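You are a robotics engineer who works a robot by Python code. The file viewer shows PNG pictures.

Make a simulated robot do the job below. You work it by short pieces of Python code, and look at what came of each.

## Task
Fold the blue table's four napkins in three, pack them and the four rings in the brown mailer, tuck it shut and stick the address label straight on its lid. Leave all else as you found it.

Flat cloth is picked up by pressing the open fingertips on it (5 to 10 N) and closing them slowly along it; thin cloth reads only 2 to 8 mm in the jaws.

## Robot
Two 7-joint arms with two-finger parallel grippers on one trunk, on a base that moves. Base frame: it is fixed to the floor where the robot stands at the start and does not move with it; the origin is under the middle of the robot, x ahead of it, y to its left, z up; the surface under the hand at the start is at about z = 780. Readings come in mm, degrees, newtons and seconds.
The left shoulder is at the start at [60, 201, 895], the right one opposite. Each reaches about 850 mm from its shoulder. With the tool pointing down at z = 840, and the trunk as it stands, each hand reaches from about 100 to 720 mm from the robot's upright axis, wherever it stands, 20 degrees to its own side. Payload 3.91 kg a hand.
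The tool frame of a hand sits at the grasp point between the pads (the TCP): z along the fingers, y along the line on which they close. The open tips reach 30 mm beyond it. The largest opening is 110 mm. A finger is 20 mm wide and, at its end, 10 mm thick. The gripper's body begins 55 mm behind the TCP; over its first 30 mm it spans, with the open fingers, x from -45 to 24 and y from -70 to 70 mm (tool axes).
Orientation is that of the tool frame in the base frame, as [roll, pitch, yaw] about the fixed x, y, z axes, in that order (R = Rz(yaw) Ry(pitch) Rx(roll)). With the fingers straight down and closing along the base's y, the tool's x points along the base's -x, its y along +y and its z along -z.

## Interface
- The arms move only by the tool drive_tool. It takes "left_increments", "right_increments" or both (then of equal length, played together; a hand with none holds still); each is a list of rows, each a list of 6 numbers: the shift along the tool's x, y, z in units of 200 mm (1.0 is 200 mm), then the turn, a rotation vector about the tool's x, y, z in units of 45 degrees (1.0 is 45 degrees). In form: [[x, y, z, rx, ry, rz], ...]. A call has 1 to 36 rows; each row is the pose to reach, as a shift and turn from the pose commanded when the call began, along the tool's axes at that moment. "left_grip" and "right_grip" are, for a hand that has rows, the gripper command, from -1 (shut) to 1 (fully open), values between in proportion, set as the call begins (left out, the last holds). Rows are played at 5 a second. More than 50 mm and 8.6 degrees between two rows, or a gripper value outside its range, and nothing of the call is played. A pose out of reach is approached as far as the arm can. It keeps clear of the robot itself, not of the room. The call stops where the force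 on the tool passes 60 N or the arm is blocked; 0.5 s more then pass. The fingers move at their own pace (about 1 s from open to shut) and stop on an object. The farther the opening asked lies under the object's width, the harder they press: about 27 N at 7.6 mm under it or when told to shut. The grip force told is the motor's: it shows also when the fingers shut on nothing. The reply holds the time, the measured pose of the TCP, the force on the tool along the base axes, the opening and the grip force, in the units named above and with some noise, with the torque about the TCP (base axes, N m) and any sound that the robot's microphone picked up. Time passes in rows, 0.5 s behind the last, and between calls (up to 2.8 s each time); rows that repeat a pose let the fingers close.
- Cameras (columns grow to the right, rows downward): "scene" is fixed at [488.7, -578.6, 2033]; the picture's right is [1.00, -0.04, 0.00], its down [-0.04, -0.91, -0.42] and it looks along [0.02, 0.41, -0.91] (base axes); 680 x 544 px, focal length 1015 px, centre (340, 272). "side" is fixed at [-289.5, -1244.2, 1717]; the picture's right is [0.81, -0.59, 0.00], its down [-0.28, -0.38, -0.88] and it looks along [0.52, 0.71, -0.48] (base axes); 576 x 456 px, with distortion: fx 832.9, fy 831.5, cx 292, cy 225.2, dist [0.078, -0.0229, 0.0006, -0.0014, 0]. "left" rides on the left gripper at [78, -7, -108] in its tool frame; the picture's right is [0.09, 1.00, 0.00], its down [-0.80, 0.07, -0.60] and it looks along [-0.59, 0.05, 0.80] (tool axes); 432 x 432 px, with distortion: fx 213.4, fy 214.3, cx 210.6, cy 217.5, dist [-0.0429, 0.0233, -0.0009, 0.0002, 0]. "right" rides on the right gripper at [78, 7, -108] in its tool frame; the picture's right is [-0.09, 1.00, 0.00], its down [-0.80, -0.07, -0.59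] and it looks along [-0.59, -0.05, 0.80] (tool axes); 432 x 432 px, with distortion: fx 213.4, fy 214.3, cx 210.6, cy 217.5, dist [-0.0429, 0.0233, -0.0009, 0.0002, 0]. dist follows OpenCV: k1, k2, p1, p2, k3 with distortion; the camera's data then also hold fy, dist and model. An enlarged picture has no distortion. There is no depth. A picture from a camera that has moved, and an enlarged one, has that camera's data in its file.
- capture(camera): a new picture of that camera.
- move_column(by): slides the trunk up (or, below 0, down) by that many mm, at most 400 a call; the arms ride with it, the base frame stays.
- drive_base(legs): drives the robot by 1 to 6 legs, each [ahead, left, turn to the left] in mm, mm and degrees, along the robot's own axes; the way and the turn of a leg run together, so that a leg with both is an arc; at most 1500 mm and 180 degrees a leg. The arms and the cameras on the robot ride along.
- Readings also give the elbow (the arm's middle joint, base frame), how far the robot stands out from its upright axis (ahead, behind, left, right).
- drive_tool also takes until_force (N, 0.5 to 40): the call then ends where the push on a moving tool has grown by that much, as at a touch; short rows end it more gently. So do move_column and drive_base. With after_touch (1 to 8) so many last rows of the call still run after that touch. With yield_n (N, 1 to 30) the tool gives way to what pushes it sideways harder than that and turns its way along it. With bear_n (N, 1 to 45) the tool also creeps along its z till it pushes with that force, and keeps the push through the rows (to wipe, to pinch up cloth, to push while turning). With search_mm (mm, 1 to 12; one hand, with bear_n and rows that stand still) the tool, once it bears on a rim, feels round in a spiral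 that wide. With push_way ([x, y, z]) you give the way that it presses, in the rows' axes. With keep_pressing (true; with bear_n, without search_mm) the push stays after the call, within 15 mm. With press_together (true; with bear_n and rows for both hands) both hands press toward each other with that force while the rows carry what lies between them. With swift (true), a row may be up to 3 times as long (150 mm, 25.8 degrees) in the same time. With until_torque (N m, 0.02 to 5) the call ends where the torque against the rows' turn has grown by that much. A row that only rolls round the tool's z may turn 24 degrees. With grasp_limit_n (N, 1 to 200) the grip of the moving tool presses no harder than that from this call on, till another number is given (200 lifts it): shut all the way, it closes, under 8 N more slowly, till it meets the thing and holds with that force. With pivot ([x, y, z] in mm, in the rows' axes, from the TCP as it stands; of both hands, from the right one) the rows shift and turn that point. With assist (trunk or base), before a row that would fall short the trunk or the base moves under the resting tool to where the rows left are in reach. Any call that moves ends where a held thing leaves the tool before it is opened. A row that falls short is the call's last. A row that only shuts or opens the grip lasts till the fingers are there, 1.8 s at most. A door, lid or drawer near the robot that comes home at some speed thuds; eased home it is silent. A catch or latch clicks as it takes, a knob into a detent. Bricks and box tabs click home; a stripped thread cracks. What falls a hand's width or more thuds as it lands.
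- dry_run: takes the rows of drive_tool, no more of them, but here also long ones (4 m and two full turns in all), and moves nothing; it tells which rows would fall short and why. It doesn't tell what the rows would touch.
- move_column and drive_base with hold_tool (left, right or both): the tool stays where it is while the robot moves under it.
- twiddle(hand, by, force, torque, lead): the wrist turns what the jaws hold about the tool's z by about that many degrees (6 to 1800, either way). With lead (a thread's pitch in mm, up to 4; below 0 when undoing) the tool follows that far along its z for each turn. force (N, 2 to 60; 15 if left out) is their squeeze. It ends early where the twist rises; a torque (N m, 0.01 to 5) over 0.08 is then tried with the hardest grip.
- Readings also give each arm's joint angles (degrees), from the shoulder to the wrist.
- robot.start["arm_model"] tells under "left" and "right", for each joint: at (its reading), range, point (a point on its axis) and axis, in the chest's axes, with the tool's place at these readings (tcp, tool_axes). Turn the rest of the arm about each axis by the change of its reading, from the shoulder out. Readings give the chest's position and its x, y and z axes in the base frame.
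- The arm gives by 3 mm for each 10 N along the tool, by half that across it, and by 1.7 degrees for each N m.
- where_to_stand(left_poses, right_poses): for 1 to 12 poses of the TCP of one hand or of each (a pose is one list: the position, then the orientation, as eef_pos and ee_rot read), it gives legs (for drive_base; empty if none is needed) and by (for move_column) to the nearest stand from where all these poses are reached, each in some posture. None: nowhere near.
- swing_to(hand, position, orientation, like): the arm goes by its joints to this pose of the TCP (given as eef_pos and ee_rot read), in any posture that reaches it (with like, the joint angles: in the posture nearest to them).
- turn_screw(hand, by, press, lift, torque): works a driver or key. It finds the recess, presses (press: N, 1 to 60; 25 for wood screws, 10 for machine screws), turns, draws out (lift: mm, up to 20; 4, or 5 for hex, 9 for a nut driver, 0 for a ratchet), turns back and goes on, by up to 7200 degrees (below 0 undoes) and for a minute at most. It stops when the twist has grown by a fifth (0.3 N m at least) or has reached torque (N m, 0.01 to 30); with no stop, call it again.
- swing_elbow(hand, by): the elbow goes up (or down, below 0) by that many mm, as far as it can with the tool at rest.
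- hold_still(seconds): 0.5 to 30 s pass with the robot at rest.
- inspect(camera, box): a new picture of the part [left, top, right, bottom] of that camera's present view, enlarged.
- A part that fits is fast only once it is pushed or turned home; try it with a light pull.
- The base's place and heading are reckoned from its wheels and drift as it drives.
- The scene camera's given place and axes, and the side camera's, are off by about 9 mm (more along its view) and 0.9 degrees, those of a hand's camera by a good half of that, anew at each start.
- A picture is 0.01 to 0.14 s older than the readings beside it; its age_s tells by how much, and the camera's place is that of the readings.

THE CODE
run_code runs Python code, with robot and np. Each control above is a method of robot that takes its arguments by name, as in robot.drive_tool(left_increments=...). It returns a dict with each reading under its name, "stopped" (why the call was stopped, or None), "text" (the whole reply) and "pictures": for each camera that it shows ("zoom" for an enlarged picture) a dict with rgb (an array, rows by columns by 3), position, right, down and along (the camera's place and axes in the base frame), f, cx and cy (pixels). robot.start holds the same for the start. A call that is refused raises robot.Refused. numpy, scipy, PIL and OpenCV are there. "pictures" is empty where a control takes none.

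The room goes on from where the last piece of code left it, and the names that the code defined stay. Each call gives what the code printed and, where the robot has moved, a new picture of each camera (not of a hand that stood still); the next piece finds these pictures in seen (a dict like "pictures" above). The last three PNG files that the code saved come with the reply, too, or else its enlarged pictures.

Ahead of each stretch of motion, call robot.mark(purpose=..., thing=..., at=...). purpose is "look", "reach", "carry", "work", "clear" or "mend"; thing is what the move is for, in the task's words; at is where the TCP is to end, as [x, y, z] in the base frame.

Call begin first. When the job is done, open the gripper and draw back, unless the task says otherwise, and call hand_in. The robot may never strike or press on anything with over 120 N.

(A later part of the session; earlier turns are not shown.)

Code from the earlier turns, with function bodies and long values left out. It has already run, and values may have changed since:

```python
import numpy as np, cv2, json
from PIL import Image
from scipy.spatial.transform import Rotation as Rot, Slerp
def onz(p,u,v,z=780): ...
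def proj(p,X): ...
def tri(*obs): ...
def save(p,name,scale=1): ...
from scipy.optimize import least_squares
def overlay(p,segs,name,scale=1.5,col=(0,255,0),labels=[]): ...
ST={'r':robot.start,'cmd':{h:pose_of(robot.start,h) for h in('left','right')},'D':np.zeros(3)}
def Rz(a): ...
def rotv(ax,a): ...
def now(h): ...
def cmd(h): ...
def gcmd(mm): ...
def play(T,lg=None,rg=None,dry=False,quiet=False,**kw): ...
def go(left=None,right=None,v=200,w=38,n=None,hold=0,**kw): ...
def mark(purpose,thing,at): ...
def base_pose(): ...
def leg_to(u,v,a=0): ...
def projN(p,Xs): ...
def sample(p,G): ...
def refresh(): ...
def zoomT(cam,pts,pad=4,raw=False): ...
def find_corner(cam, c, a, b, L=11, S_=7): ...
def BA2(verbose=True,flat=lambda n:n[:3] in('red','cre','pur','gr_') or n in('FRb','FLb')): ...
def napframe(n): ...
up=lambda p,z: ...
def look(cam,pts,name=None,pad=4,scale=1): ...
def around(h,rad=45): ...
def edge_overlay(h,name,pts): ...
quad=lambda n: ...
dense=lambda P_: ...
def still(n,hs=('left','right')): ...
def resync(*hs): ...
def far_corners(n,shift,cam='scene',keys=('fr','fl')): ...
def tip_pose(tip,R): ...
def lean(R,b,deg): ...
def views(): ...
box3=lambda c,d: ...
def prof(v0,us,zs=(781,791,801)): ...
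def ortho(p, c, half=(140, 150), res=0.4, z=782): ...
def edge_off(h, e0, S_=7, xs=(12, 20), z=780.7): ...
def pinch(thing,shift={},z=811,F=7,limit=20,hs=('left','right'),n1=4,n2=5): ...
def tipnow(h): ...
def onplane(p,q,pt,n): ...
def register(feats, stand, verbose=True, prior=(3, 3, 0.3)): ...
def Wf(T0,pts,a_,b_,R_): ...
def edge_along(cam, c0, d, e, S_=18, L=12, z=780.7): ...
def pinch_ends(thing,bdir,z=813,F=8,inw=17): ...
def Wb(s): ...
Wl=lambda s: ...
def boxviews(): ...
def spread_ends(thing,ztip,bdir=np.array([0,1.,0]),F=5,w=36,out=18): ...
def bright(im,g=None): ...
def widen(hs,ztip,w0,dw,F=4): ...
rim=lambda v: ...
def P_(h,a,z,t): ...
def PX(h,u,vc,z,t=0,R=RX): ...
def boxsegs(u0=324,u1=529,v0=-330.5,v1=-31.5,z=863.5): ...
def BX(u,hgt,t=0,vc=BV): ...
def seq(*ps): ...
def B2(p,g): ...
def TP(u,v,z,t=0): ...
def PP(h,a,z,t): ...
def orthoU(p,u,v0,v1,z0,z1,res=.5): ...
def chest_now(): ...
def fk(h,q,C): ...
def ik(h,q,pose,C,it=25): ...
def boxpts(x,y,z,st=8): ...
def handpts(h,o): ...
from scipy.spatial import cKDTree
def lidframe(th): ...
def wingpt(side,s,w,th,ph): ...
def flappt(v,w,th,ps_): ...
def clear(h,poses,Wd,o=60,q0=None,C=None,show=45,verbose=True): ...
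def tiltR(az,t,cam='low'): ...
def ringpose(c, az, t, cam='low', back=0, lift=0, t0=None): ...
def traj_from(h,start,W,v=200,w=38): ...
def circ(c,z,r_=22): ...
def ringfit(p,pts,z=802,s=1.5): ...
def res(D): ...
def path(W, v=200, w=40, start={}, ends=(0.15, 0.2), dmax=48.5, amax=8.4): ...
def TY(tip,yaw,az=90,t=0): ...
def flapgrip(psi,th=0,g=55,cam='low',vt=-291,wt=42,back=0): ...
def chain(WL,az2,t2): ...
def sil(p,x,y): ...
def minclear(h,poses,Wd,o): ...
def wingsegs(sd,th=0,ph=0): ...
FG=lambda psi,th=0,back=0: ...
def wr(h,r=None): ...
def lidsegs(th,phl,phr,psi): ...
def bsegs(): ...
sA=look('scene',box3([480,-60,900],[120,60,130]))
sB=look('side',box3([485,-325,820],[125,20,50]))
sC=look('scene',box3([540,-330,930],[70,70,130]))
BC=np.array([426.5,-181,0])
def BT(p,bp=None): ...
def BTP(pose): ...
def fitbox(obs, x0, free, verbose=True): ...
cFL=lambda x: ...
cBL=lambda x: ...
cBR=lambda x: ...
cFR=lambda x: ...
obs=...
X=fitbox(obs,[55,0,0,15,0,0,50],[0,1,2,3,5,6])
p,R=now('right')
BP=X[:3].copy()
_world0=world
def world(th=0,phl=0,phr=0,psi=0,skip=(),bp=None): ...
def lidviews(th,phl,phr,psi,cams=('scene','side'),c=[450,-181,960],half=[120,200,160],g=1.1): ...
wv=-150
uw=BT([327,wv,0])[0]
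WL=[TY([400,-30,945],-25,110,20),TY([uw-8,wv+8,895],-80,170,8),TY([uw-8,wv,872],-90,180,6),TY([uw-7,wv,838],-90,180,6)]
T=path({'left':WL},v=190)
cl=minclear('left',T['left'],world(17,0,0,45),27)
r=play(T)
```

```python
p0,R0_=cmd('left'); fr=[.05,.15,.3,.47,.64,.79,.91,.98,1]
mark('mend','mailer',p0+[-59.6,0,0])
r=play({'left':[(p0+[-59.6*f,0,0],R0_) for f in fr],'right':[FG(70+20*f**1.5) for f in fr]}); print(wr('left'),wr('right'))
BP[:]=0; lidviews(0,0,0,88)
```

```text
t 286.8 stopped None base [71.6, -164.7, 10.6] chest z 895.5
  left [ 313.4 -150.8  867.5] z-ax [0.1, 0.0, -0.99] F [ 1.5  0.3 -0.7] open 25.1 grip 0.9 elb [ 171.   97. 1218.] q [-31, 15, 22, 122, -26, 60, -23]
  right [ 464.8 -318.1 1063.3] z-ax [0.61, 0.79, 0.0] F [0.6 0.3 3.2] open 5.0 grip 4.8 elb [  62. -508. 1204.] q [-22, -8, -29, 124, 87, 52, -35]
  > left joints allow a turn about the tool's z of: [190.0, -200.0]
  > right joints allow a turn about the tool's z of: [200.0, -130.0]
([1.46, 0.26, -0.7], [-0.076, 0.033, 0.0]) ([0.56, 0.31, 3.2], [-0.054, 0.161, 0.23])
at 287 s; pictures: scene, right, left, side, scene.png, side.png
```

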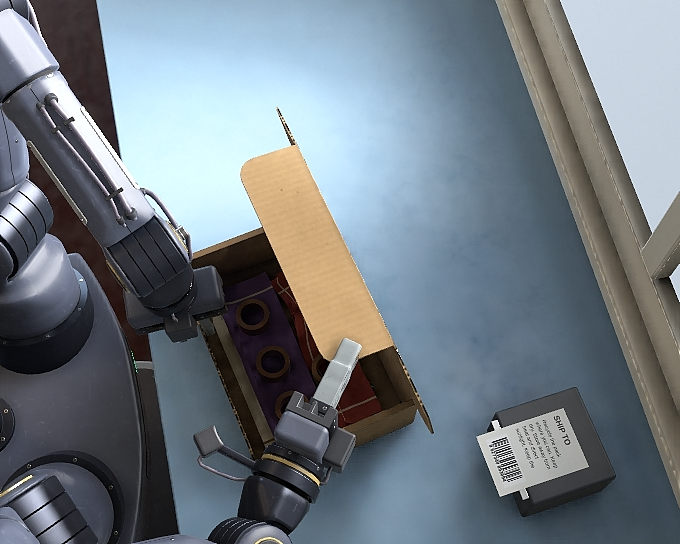

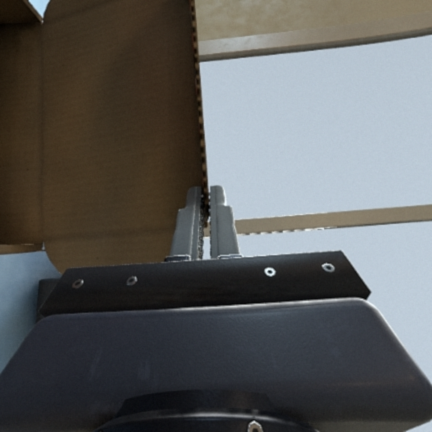

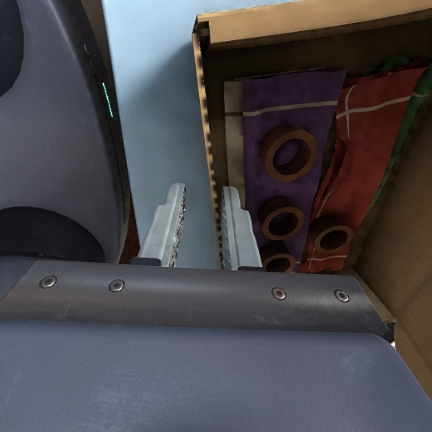

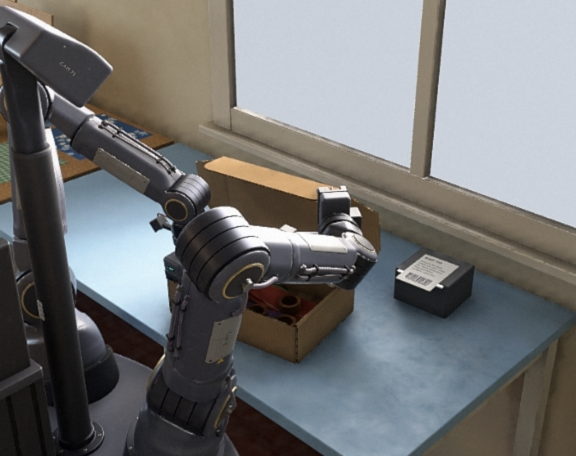

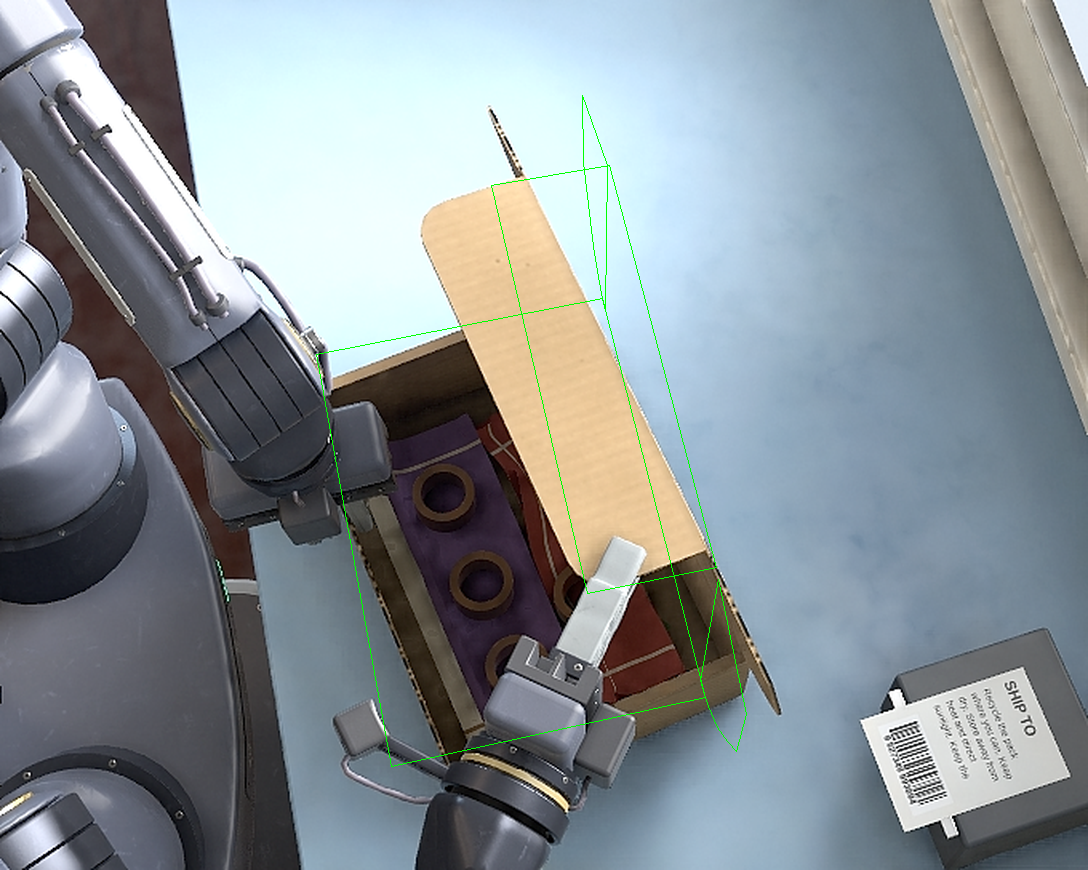

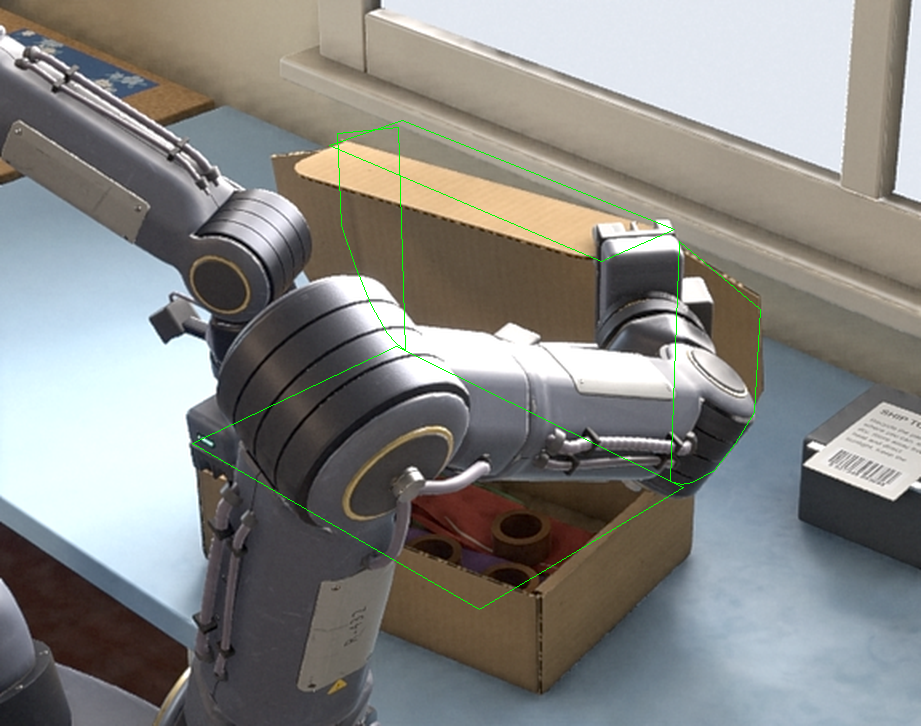

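```python
sA=look('scene',box3([450,-50,1000],[70,60,70])); sC=look('scene',box3([520,-330,950],[70,60,120])); sB=look('side',box3([455,-330,820],[115,35,50]))
save(sA,'a.png',1.5); save(B2(sB,1.4),'b.png',1.7); save(sC,'c.png',1.5)
lA=look('left',box3([330,-55,863],[45,25,3])); Image.fromarray(B2(lA,1.3)['rgb']).save('l.png')
M=Image.new('RGB',(1452,816)); M.paste(Image.open('a.png'),(0,0)); M.paste(Image.open('l.png'),(1020,0)); M.save('a.png')
Image.open('b.png').save('b.png'); Image.open('c.png').save('c.png')
```

```text
at 287 s; pictures: a.png, b.png, c.png
```

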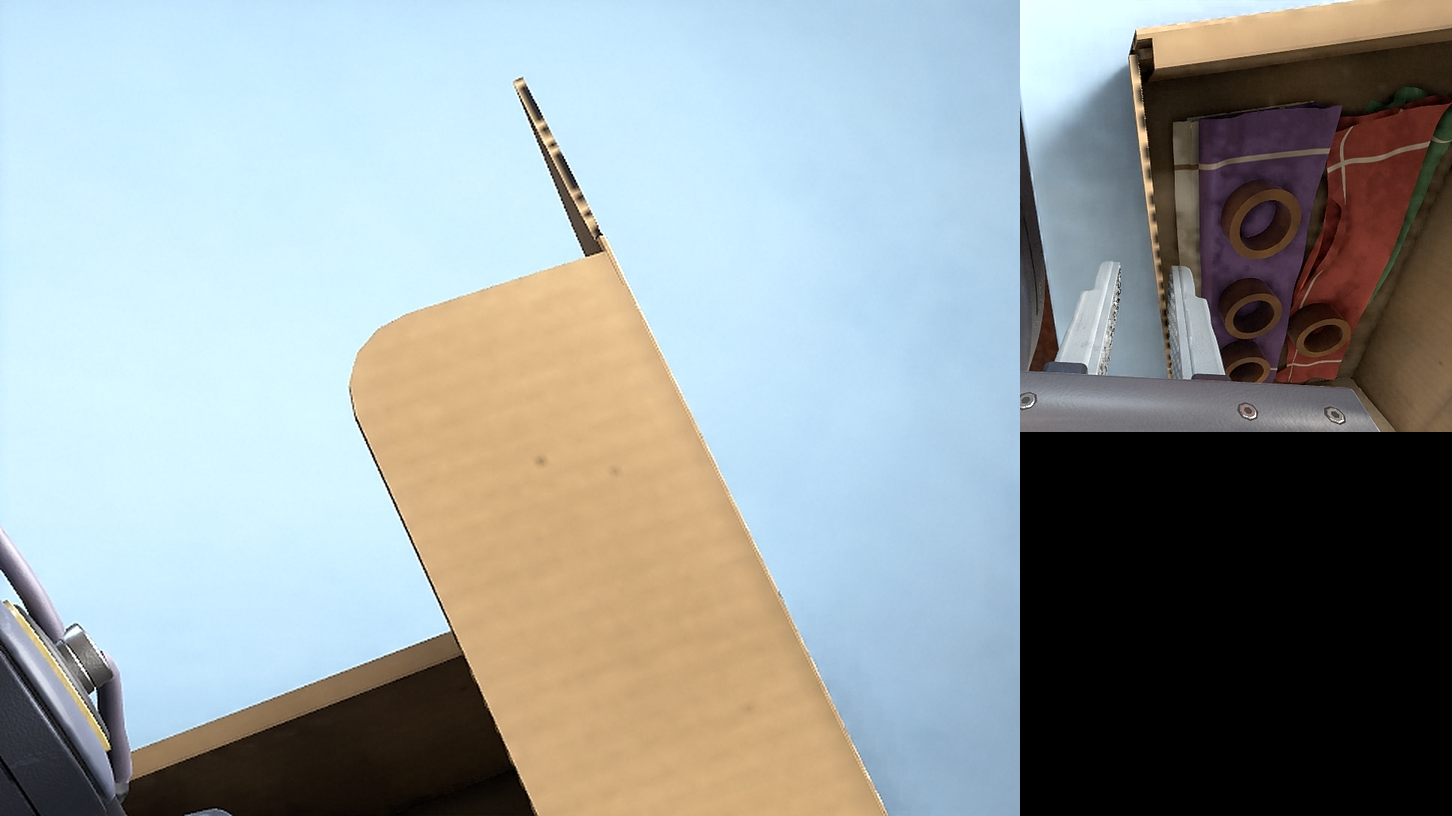

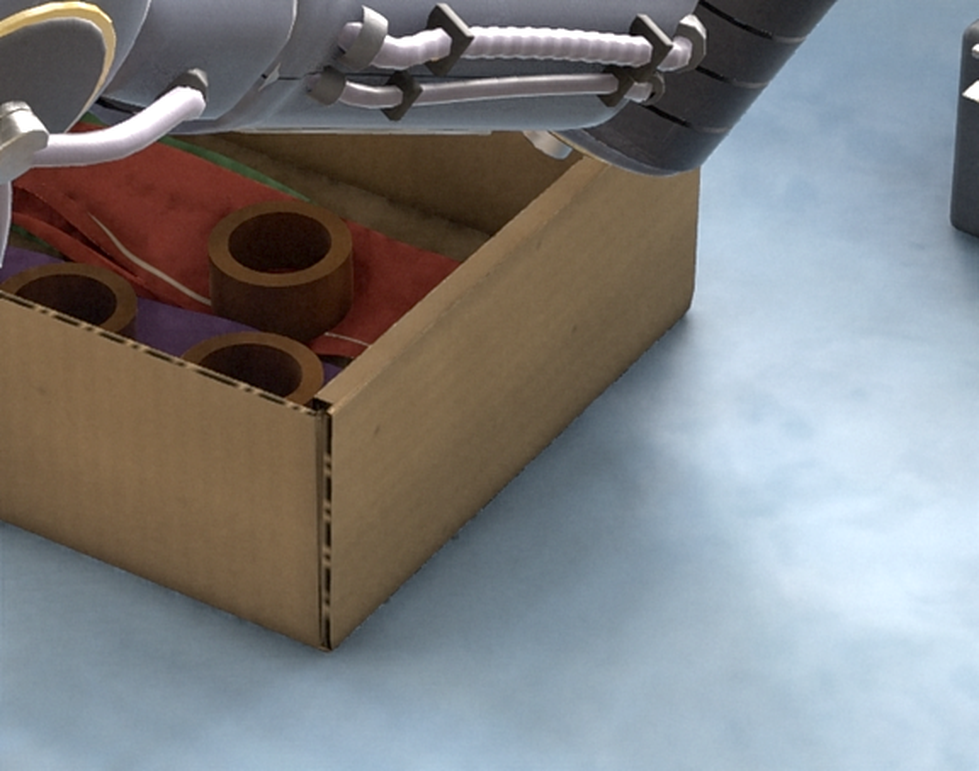

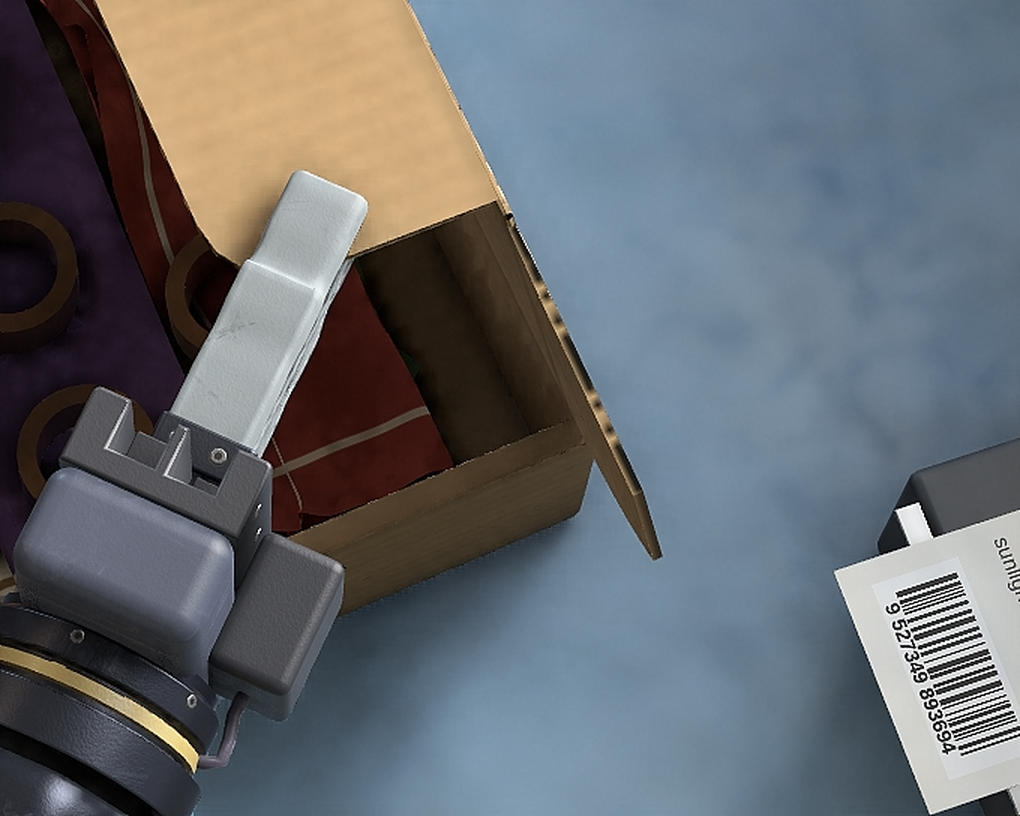

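```python
obs=[(sA,606/1.5,252/1.5,lambda x:flappt(-47.2,0,x[3],x[6])),(sA,519/1.5,78/1.5,lambda x:wingpt('left',166,71,x[3],x[4])),
     (sC,499/1.5,200/1.5,lambda x:flappt(-314.8,0,x[3],x[6])),(sC,638/1.5,491/1.5,lambda x:wingpt('right',166,71,x[3],x[5])),(sC,657/1.5,557/1.5,lambda x:wingpt('right',87,71,x[3],x[5])),
     (sC,579/1.5,512/1.5,lambda x:[529,-330.5,780]),(sB,328/1.7,411/1.7,cFR),(sB,329/1.7,651/1.7,lambda x:[324,-330.5,780]),(sB,692/1.7,305/1.7,lambda x:[529,-330.5,780]),
     (lA,1135-1020,33,cFL),(sA,354/1.5,412/1.5,lambda x:flappt(-47.2-18,73,x[3],x[6]))]
X=fitbox(obs,[5,0,11,5,0,0,80],[0,1,2,3,6]); BP=X[:3].copy()
H,es,en=lidframe(X[3]); Cf=BT(flappt(-300,0,X[3],0)); ax=Rz(BP[2])@np.array([0,1.,0]); print(Cf,ax)
def rotabout(pose,c,a,deg): Rm=rotv(a,deg); return c+Rm@(pose[0]-c),Rm@pose[1]
P0=cmd('right'); PS=[rotabout(P0,Cf,ax,-a) for a in range(5,61,5)]
q=None
for i,p in enumerate(PS): 
    if i>=7: print(5*i+5,end=' '); clear('right',PS[:i+1],world(X[3],skip=('flap',)),5,show=30)
print(now('left'))
```

```text
fit [9.8, -3.3, 10.8, 10.3, 0.0, 0.0, 82.0] res [-0.7, -1.5, -0.5, 0.0, 0.2, 0.3, -0.1, 0.2, 0.8, -0.6, -1.1, 0.8, 0.7, -0.3, 0.2, 1.1, -0.3, 0.7, 1.7, -0.3, 0.2, -0.0]
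[ 523.5 -288.9 1059.4] [-0.2  1.   0. ]
40 right 8 rows ikerr 0.1 q end [-12, 24, -33, 125, 112, 104, -92] qmin [-21, -5, -35, 125, 93, 57, -92] qmax [-12, 24, -31, 128, 112, 104, -46] elbow [ 237. -454. 1196.] 
     [('finger', 'lid', 24, 7), ('finger', 'wing right', 28, 7)]
45 right 9 rows ikerr 0.1 q end [-11, 28, -32, 123, 112, 110, -96] qmin [-21, -5, -35, 123, 93, 57, -96] qmax [-11, 28, -31, 128, 112, 110, -46] elbow [ 258. -449. 1186.] 
     [('finger', 'lid', 22, 8), ('finger', 'wing right', 26, 8), ('camera', 'box', 27, 8)]
50 right 10 rows ikerr 0.1 q end [-10, 32, -31, 120, 113, 114, -101] qmin [-21, -5, -35, 120, 93, 57, -101] qmax [-10, 32, -31, 128, 113, 114, -46] elbow [ 277. -445. 1176.] 
     [('camera', 'box', 14, 9), ('finger', 'lid', 19, 9), ('finger', 'wing right', 24, 9)]
55 right 11 rows ikerr 0.1 q end [-3, 34, -22, 118, 110, 115, -106] qmin [-21, -5, -35, 118, 93, 57, -106] qmax [-3, 34, -22, 128, 113, 115, -46] elbow [ 289. -461. 1164.] 
     [('camera', 'box', 3, 10), ('finger', 'lid', 17, 10), ('finger', 'wing right', 22, 10), ('body', 'wing right', 25, 10)]
60 right 12 rows ikerr 0.1 q end [3, 36, -14, 115, 107, 115, -112] qmin [-21, -5, -35, 115, 93, 57, -112] qmax [3, 36, -14, 128, 113, 115, -46] elbow [ 299. -478. 1150.] 
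     [('camera', 'box', 2, 11), ('finger', 'lid', 14, 11), ('body', 'wing right', 16, 11), ('finger', 'wing right', 20, 11)]
(array([ 313.4, -150.8,  867.5]), array([[ 0. ,  1. ,  0.1],
       [ 1. , -0. ,  0. ],
       [ 0. ,  0.1, -1. ]]))
at 287 s; pictures: none, as the robot has not moved
```

```python
th0=X[3]
def FP(a,th):
    p=rotabout(P0,Cf,ax,-a); return (p[0]+BT(flappt(-300,0,th,0))-Cf,p[1])
S_=[(3,th0-.5),(9,th0-2),(16,6),(23,4),(30,2.3),(36,1),(41,.3),(45,0),(47,0)]
PS=[FP(*s) for s in S_]
clear('right',PS,lambda i:world(S_[i][1],skip=('flap',)),5,show=30)
cl=None
mark('work','mailer flap',PS[-1][0])
r=play({'right':PS}); print(wr('left'),wr('right'))
lidviews(0,0,0,138)
```

```text
right 9 rows ikerr 0.1 q end [-10, 33, -29, 115, 116, 109, -95] qmin [-22, -6, -34, 115, 91, 55, -95] qmax [-10, 33, -29, 126, 116, 109, -42] elbow [ 281. -441. 1175.] 
     [('finger', 'lid', 16, 8), ('body', 'wing right', 21, 8), ('finger', 'wing right', 22, 8), ('camera', 'box', 25, 8)]
t 289.6 stopped None base [71.6, -164.7, 10.6] chest z 895.5
  left [ 313.7 -150.8  867.6] z-ax [0.1, 0.0, -0.99] F [ 1.   0.3 -0.9] open 24.9 grip 0.8 elb [ 170.   97. 1218.] q [-31, 15, 22, 122, -26, 60, -23]
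  right [ 517.9 -306.8 1019.8] z-ax [0.38, 0.74, 0.55] F [0.7 0.2 1.2] open 5.3 grip 5.3 elb [ 276. -451. 1176.] q [-8, 31, -26, 116, 115, 107, -96]
  > right joints allow a turn about the tool's z of: [270.0, -80.0]
([0.97, 0.34, -0.9], [-0.062, 0.051, 0.0]) ([0.74, 0.18, 1.2], [-0.232, 0.07, 0.26])
at 290 s; pictures: scene, right, side, scene.png, side.png
```

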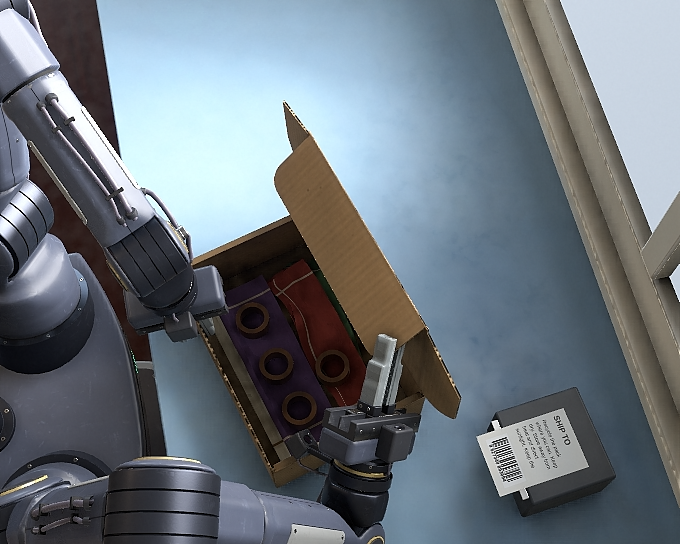

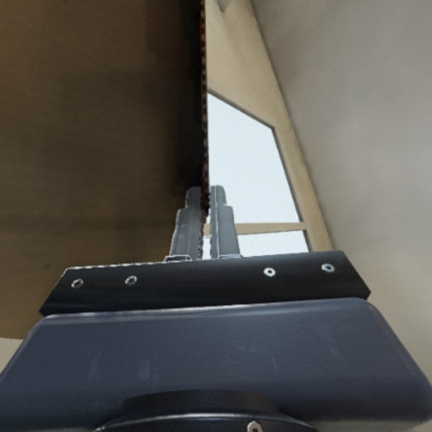

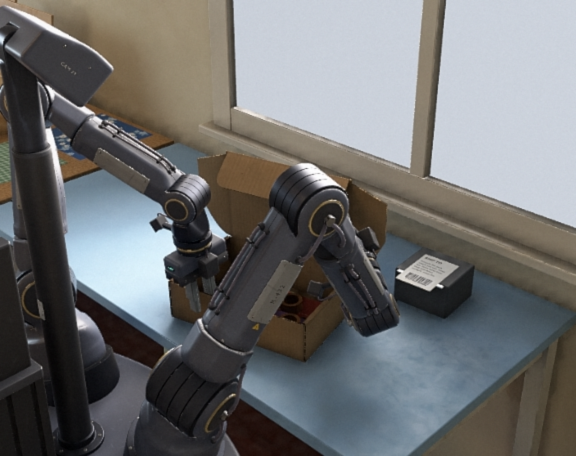

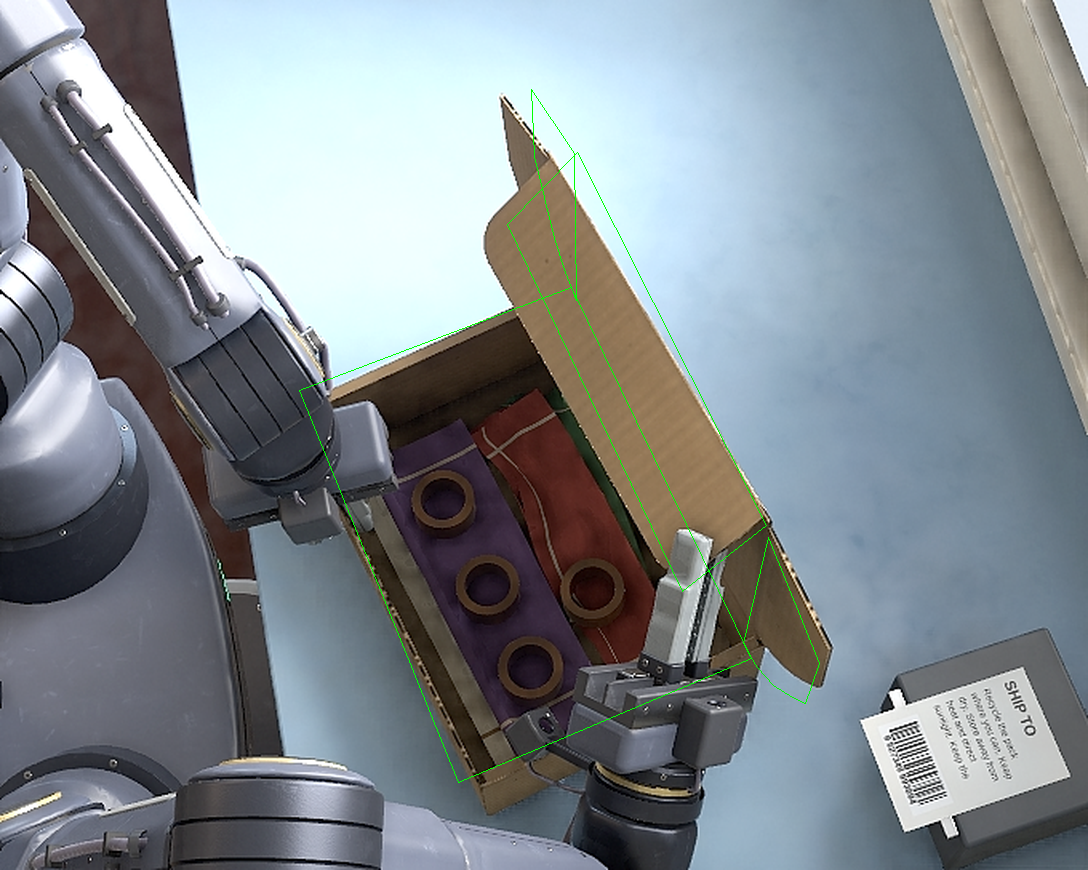

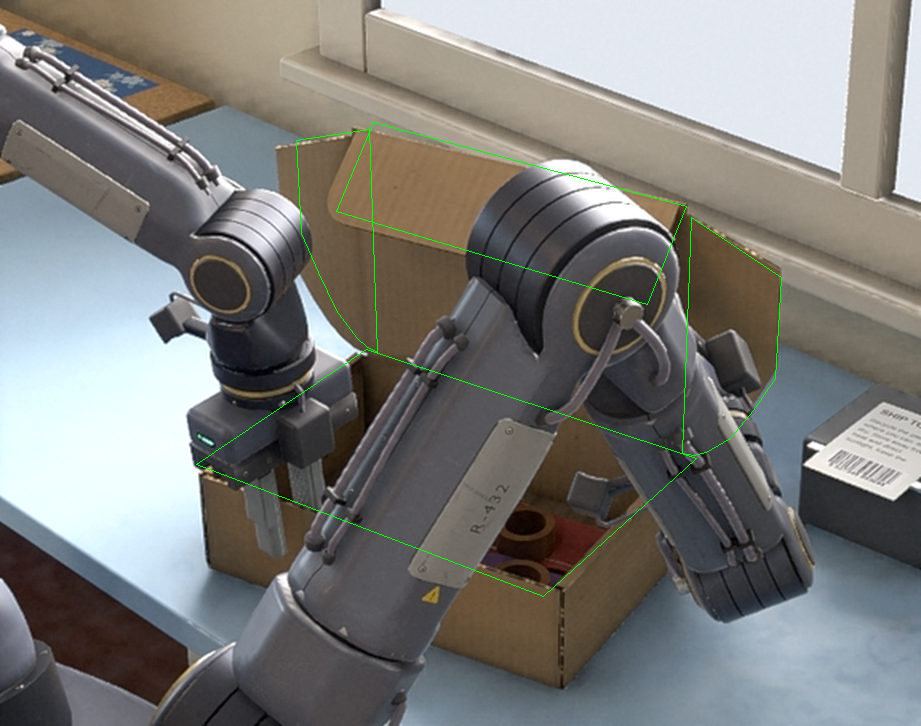

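```python
C2=BT(flappt(-300,0,0,0)); ax2=Rz(14.5)@np.array([0,1.,0]); P1=cmd('right')
RB_=lambda a,back=0:(lambda p:(p[0]-back*p[1][:,2],p[1]))(rotabout(P1,C2,ax2,a))
mark('clear','mailer flap',RB_(32,45)[0])
r=play({'right':[RB_(a) for a in(3,9,15,19)]},quiet=True); print(wr('right'),r['right_opening'],r['right_finger_force'])
r=play(path({'right':[RB_(26,4),RB_(32,45)]},v=90,w=30),rg=26); print(wr('left'),wr('right'))
sA=look('scene',box3([470,-40,1020],[70,70,60])); sC=look('scene',box3([530,-300,950],[80,70,120])); sB=look('side',box3([480,-100,1020],[60,110,60]))
save(sA,'a.png',1.5); save(B2(sB,1.2),'b.png',1.7); save(sC,'c.png',1.5)
```

```text
([0.69, -0.12, 0.6], [-0.157, 0.148, 0.21]) 5.0 4.7
t 292.4 stopped None base [71.6, -164.7, 10.6] chest z 895.5
  left [ 313.5 -151.   867.5] z-ax [0.1, 0.0, -0.99] F [ 0.3  0.6 -0.6] open 24.8 grip 0.0 elb [ 171.   97. 1218.] q [-31, 15, 22, 122, -26, 60, -23]
  right [ 475.8 -347.5 1042.5] z-ax [0.58, 0.79, 0.17] F [ 1.7 -0.1  0.5] open 26.0 grip 0.1 elb [ 121. -489. 1214.] q [-12, 3, -33, 124, 96, 74, -60]
  > right joints allow a turn about the tool's z of: [230.0, -110.0]
([0.3, 0.56, -0.6], [-0.076, 0.033, -0.01]) ([1.71, -0.09, 0.5], [-0.069, 0.012, 0.18])
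at 292 s; pictures: scene, right, side, a.png, b.png, c.png
```

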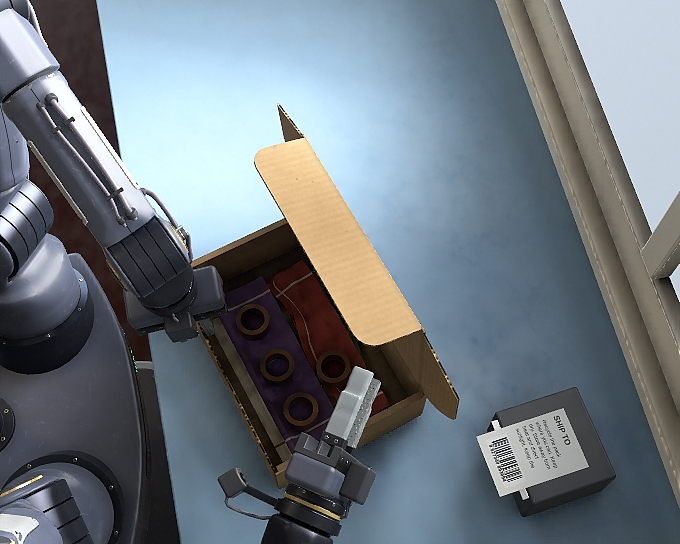

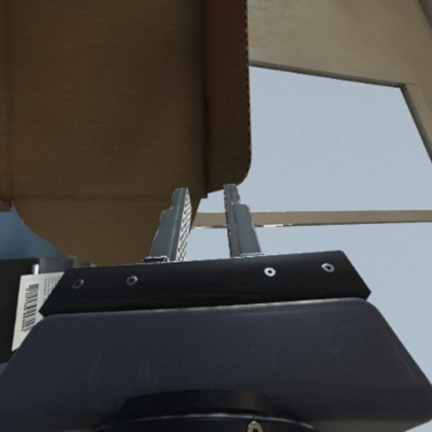

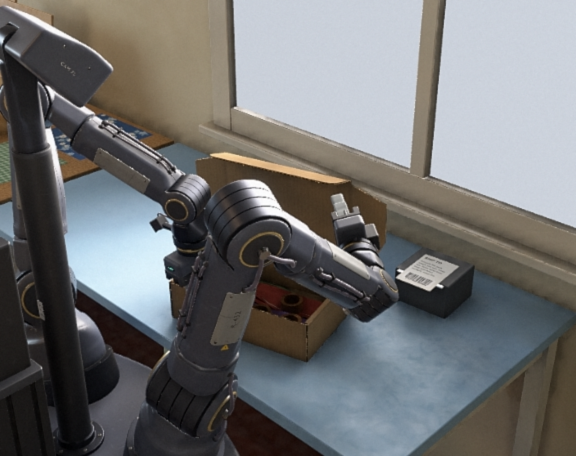

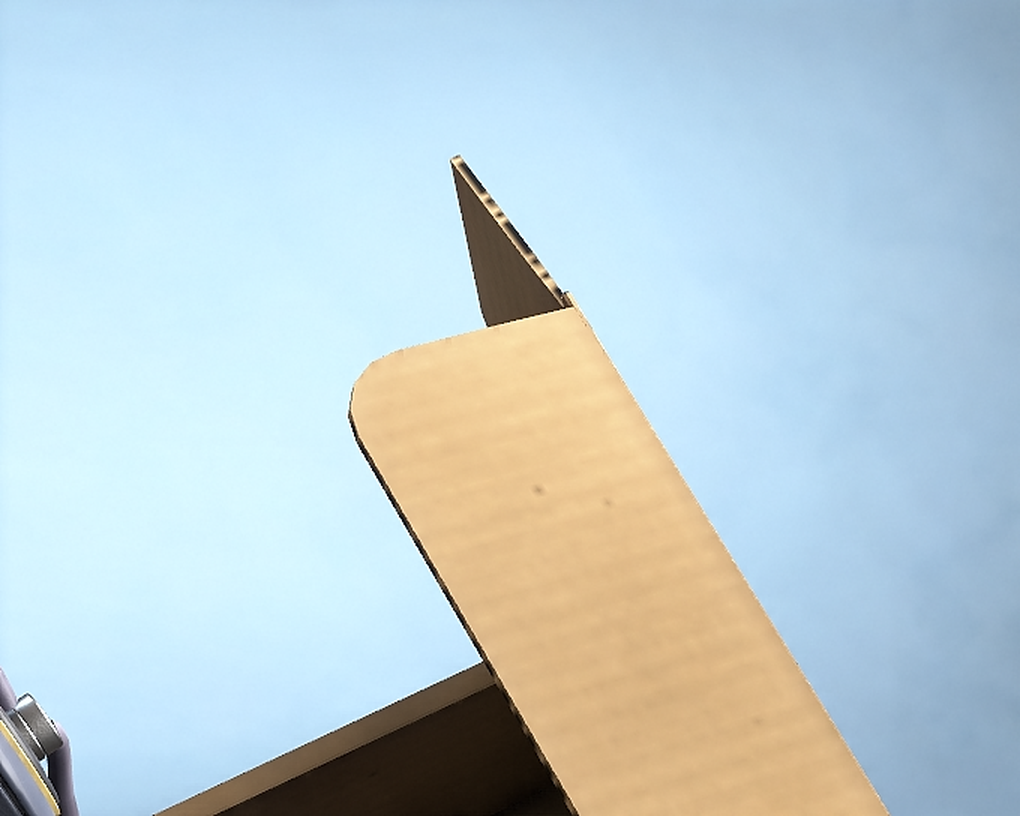

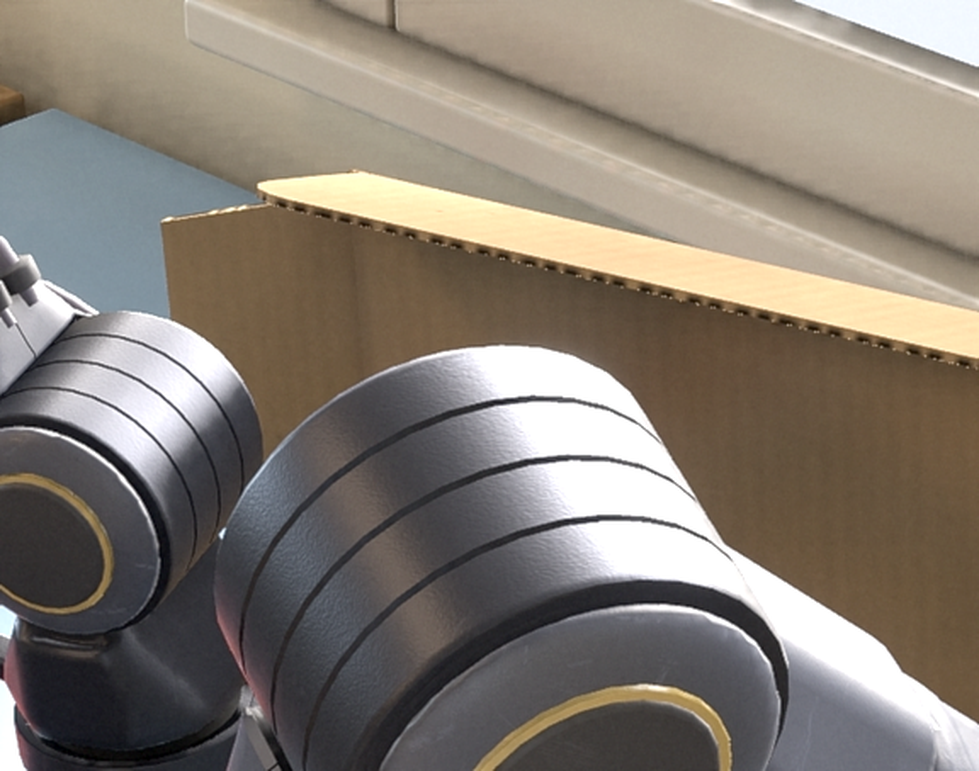

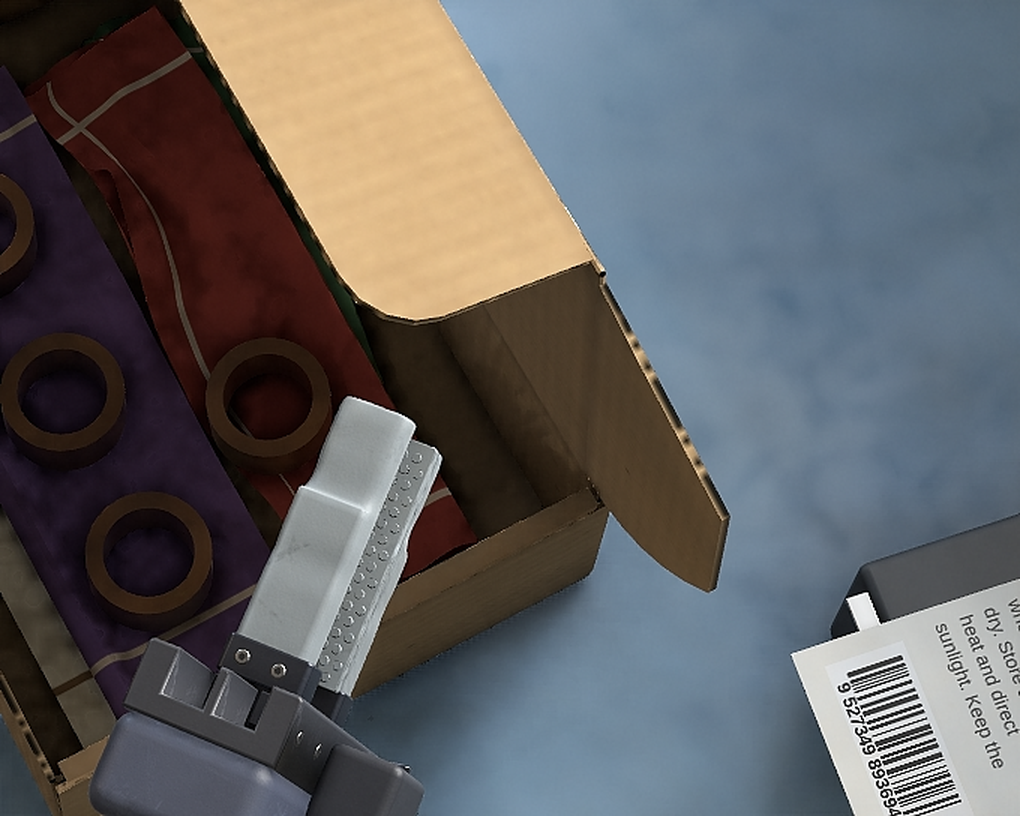

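```python
obs=[(sA,573/1.5,307/1.5,lambda x:flappt(-47.2,0,x[3],x[6])),(sA,457/1.5,156/1.5,lambda x:wingpt('left',166,71,x[3],x[4])),
     (sC,593/1.5,262/1.5,lambda x:flappt(-314.8,0,x[3],x[6])),(sC,725/1.5,518/1.5,lambda x:wingpt('right',166,71,x[3],x[5])),(sC,711/1.5,588/1.5,lambda x:wingpt('right',87,71,x[3],x[5])),
     (sC,590/1.5,576/1.5,lambda x:[529,-330.5,780]),(sC,60/1.5,789/1.5,cFR),(sB,163/1.7,219/1.7,lambda x:wingpt('left',166,71,x[3],x[4])),(sB,356/1.7,172/1.7,lambda x:flappt(-47.2,0,x[3],x[6])),
     (sA,352/1.5,428/1.5,lambda x:flappt(-47.2-20,73,x[3],x[6])),(sC,352/1.5,298/1.5,lambda x:flappt(-314.8+20,73,x[3],x[6])),(sB,262/1.7,195/1.7,lambda x:flappt(-47.2-15,72,x[3],x[6]))]
X=fitbox(obs,[10,0,15,0,0,0,80],[0,1,2,3,6]); BP=X[:3].copy()
print('wall at left fingers',[BT([325.5,v,0]) for v in(-150,-130,-110)],tipnow('left'))
```

```text
fit [13.5, -6.7, 15.4, 4.4, 0.0, 0.0, 68.3] res [-0.5, -1.0, -0.6, 0.2, 0.2, 0.2, -0.1, 0.3, 0.5, 0.5, 0.1, -0.3, -0.3, -0.1, -0.3, 0.6, 0.4, 0.1, 1.3, -0.1, -1.4, -3.8, 2.5, 0.7]
wall at left fingers [array([ 334.4, -184.6,    0. ]), array([ 329.1, -165.3,    0. ]), array([ 323.8, -146.1,    0. ])] [ 316.3 -150.   838. ]
at 292 s; pictures: none, as the robot has not moved
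```

```python
WR=[tip_pose([478,-385,1035],rotv(np.array([0,0,1.]),-20)@tiltR(-90,88,'low')@np.eye(3)),tip_pose([490,-455,1000],tiltR(-100,72,'low'))]
print(Rot.from_matrix(cmd('right')[1].T@WR[0][1]).as_rotvec(degrees=True),Rot.from_matrix(cmd('right')[1].T@WR[1][1]).as_rotvec(degrees=True))
p,R=cmd('right'); from scipy.spatial.transform import Slerp
Rm=Slerp([0,1],Rot.from_matrix([R,WR[1][1]]))(.45).as_matrix(); WR[0]=tip_pose([470,-390,1030],Rm)
WL=[TY([321,-150,839],-90,180,3),TY([325,-150,839],-90)]
T=path({'left':WL,'right':WR}); print(minclear('right',T['right'],world(4.4,0,0,68),26))
clear('right',T['right'][-1:],world(4.4,0,0,68,bp=np.zeros(3)),26,show=80)
mark('mend','mailer',WL[-1][0])
r=play(T,quiet=True)
p0,R0_=cmd('left')
r=play({'left':[(p0+[0.5*f,16*f,0],R0_) for f in(0,.1,.35,.65,.9,1)]},lg=1.0); print(wr('left'))
BP[:]=0; lidviews(4.4,0,0,68)
```

```text
[ -5.4  20.9 -76.5] [ -3.3  41.1 -77.2]
[('finger', 'flap', 25, 0)]
right 1 rows ikerr 0.0 q end [5, 21, -39, 82, 59, 108, -121] qmin [5, 21, -39, 82, 59, 108, -121] qmax [5, 21, -39, 82, 59, 108, -121] elbow [ 226. -492. 1188.] 
     [('finger', 'wing right', 65, 0)]
t 298.4 stopped None base [71.6, -164.7, 10.6] chest z 895.1
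  left [ 325.7 -134.9  868.4] z-ax [-0.0, 0.0, -1.0] F [ 0.1 -0.2 -0.6] open 2.8 grip 13.5 elb [ 178.  102. 1215.] q [-26, 16, 21, 119, -22, 63, -32]
  right [ 485.  -484.  1009.4] z-ax [0.17, 0.94, -0.31] F [ 1.1 -0.4  0.1] open 26.0 grip 0.1 elb [ 225. -491. 1189.] q [4, 21, -40, 82, 59, 109, -121]
  > left joints allow a turn about the tool's z of: [190.0, -210.0]
([0.07, -0.21, -0.6], [-0.039, 0.007, -0.08])
at 298 s; pictures: scene, right, left, side, scene.png, side.png
```

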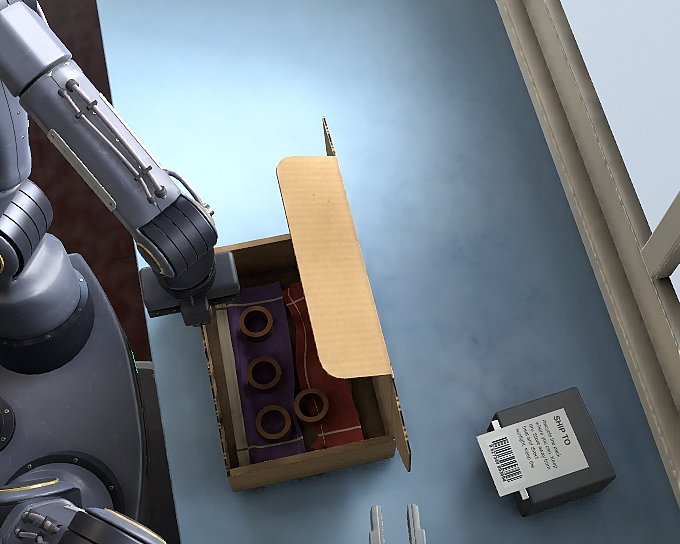

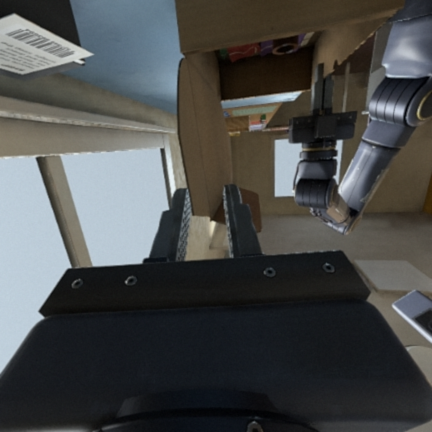

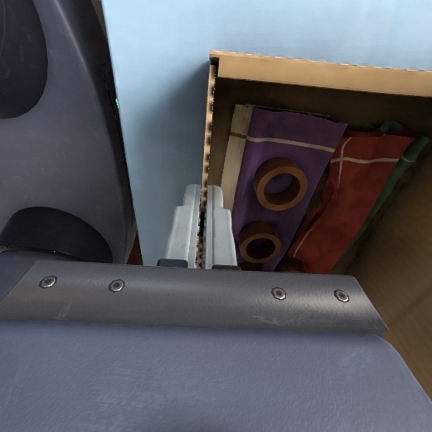

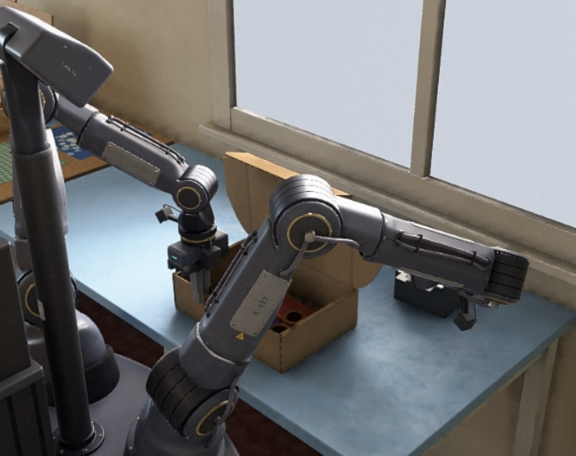

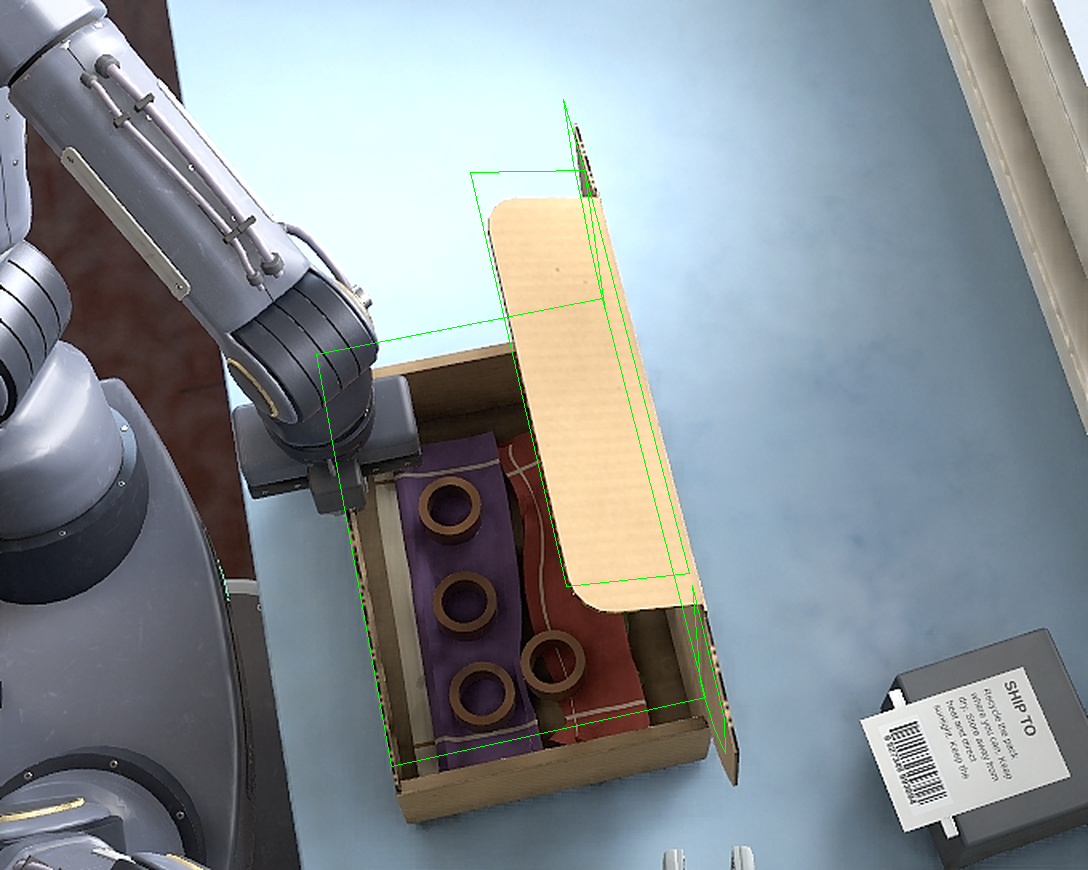

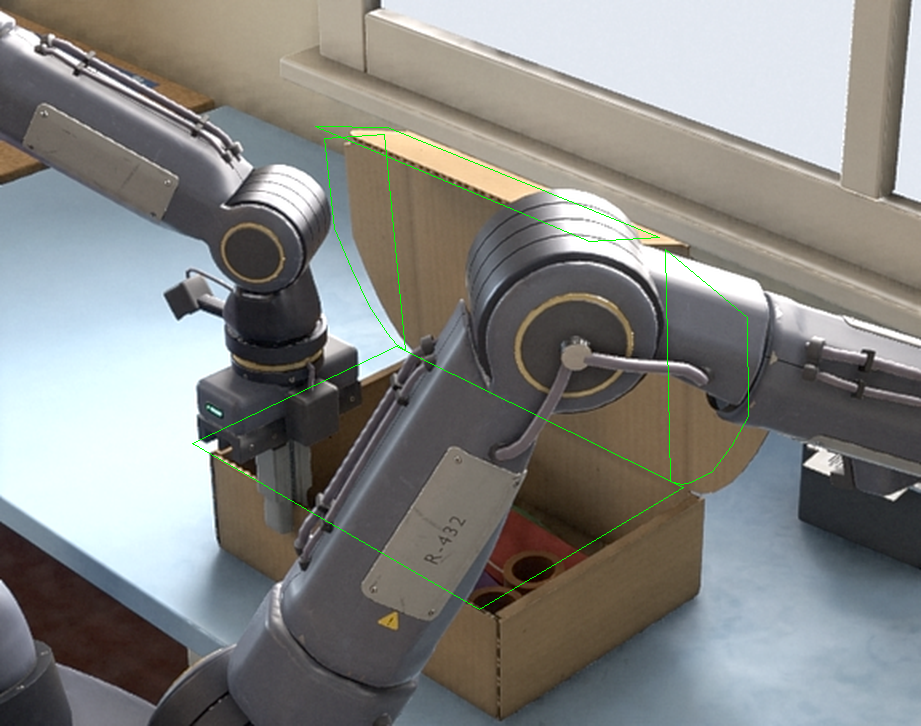

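```python
sC=look('scene',box3([425,-300,820],[105,55,45])); save(B2(sC,1.8),'c.png',1.5)
lA=look('left',box3([425,-85,820],[105,40,45])); save(B2(lA,1.5),'l.png',1.8)
lB=look('left',box3([420,-320,790],[100,40,10])); save(B2(lB,2),'l2.png',1.5)
```

```text
at 298 s; pictures: c.png, l.png, l2.png
```

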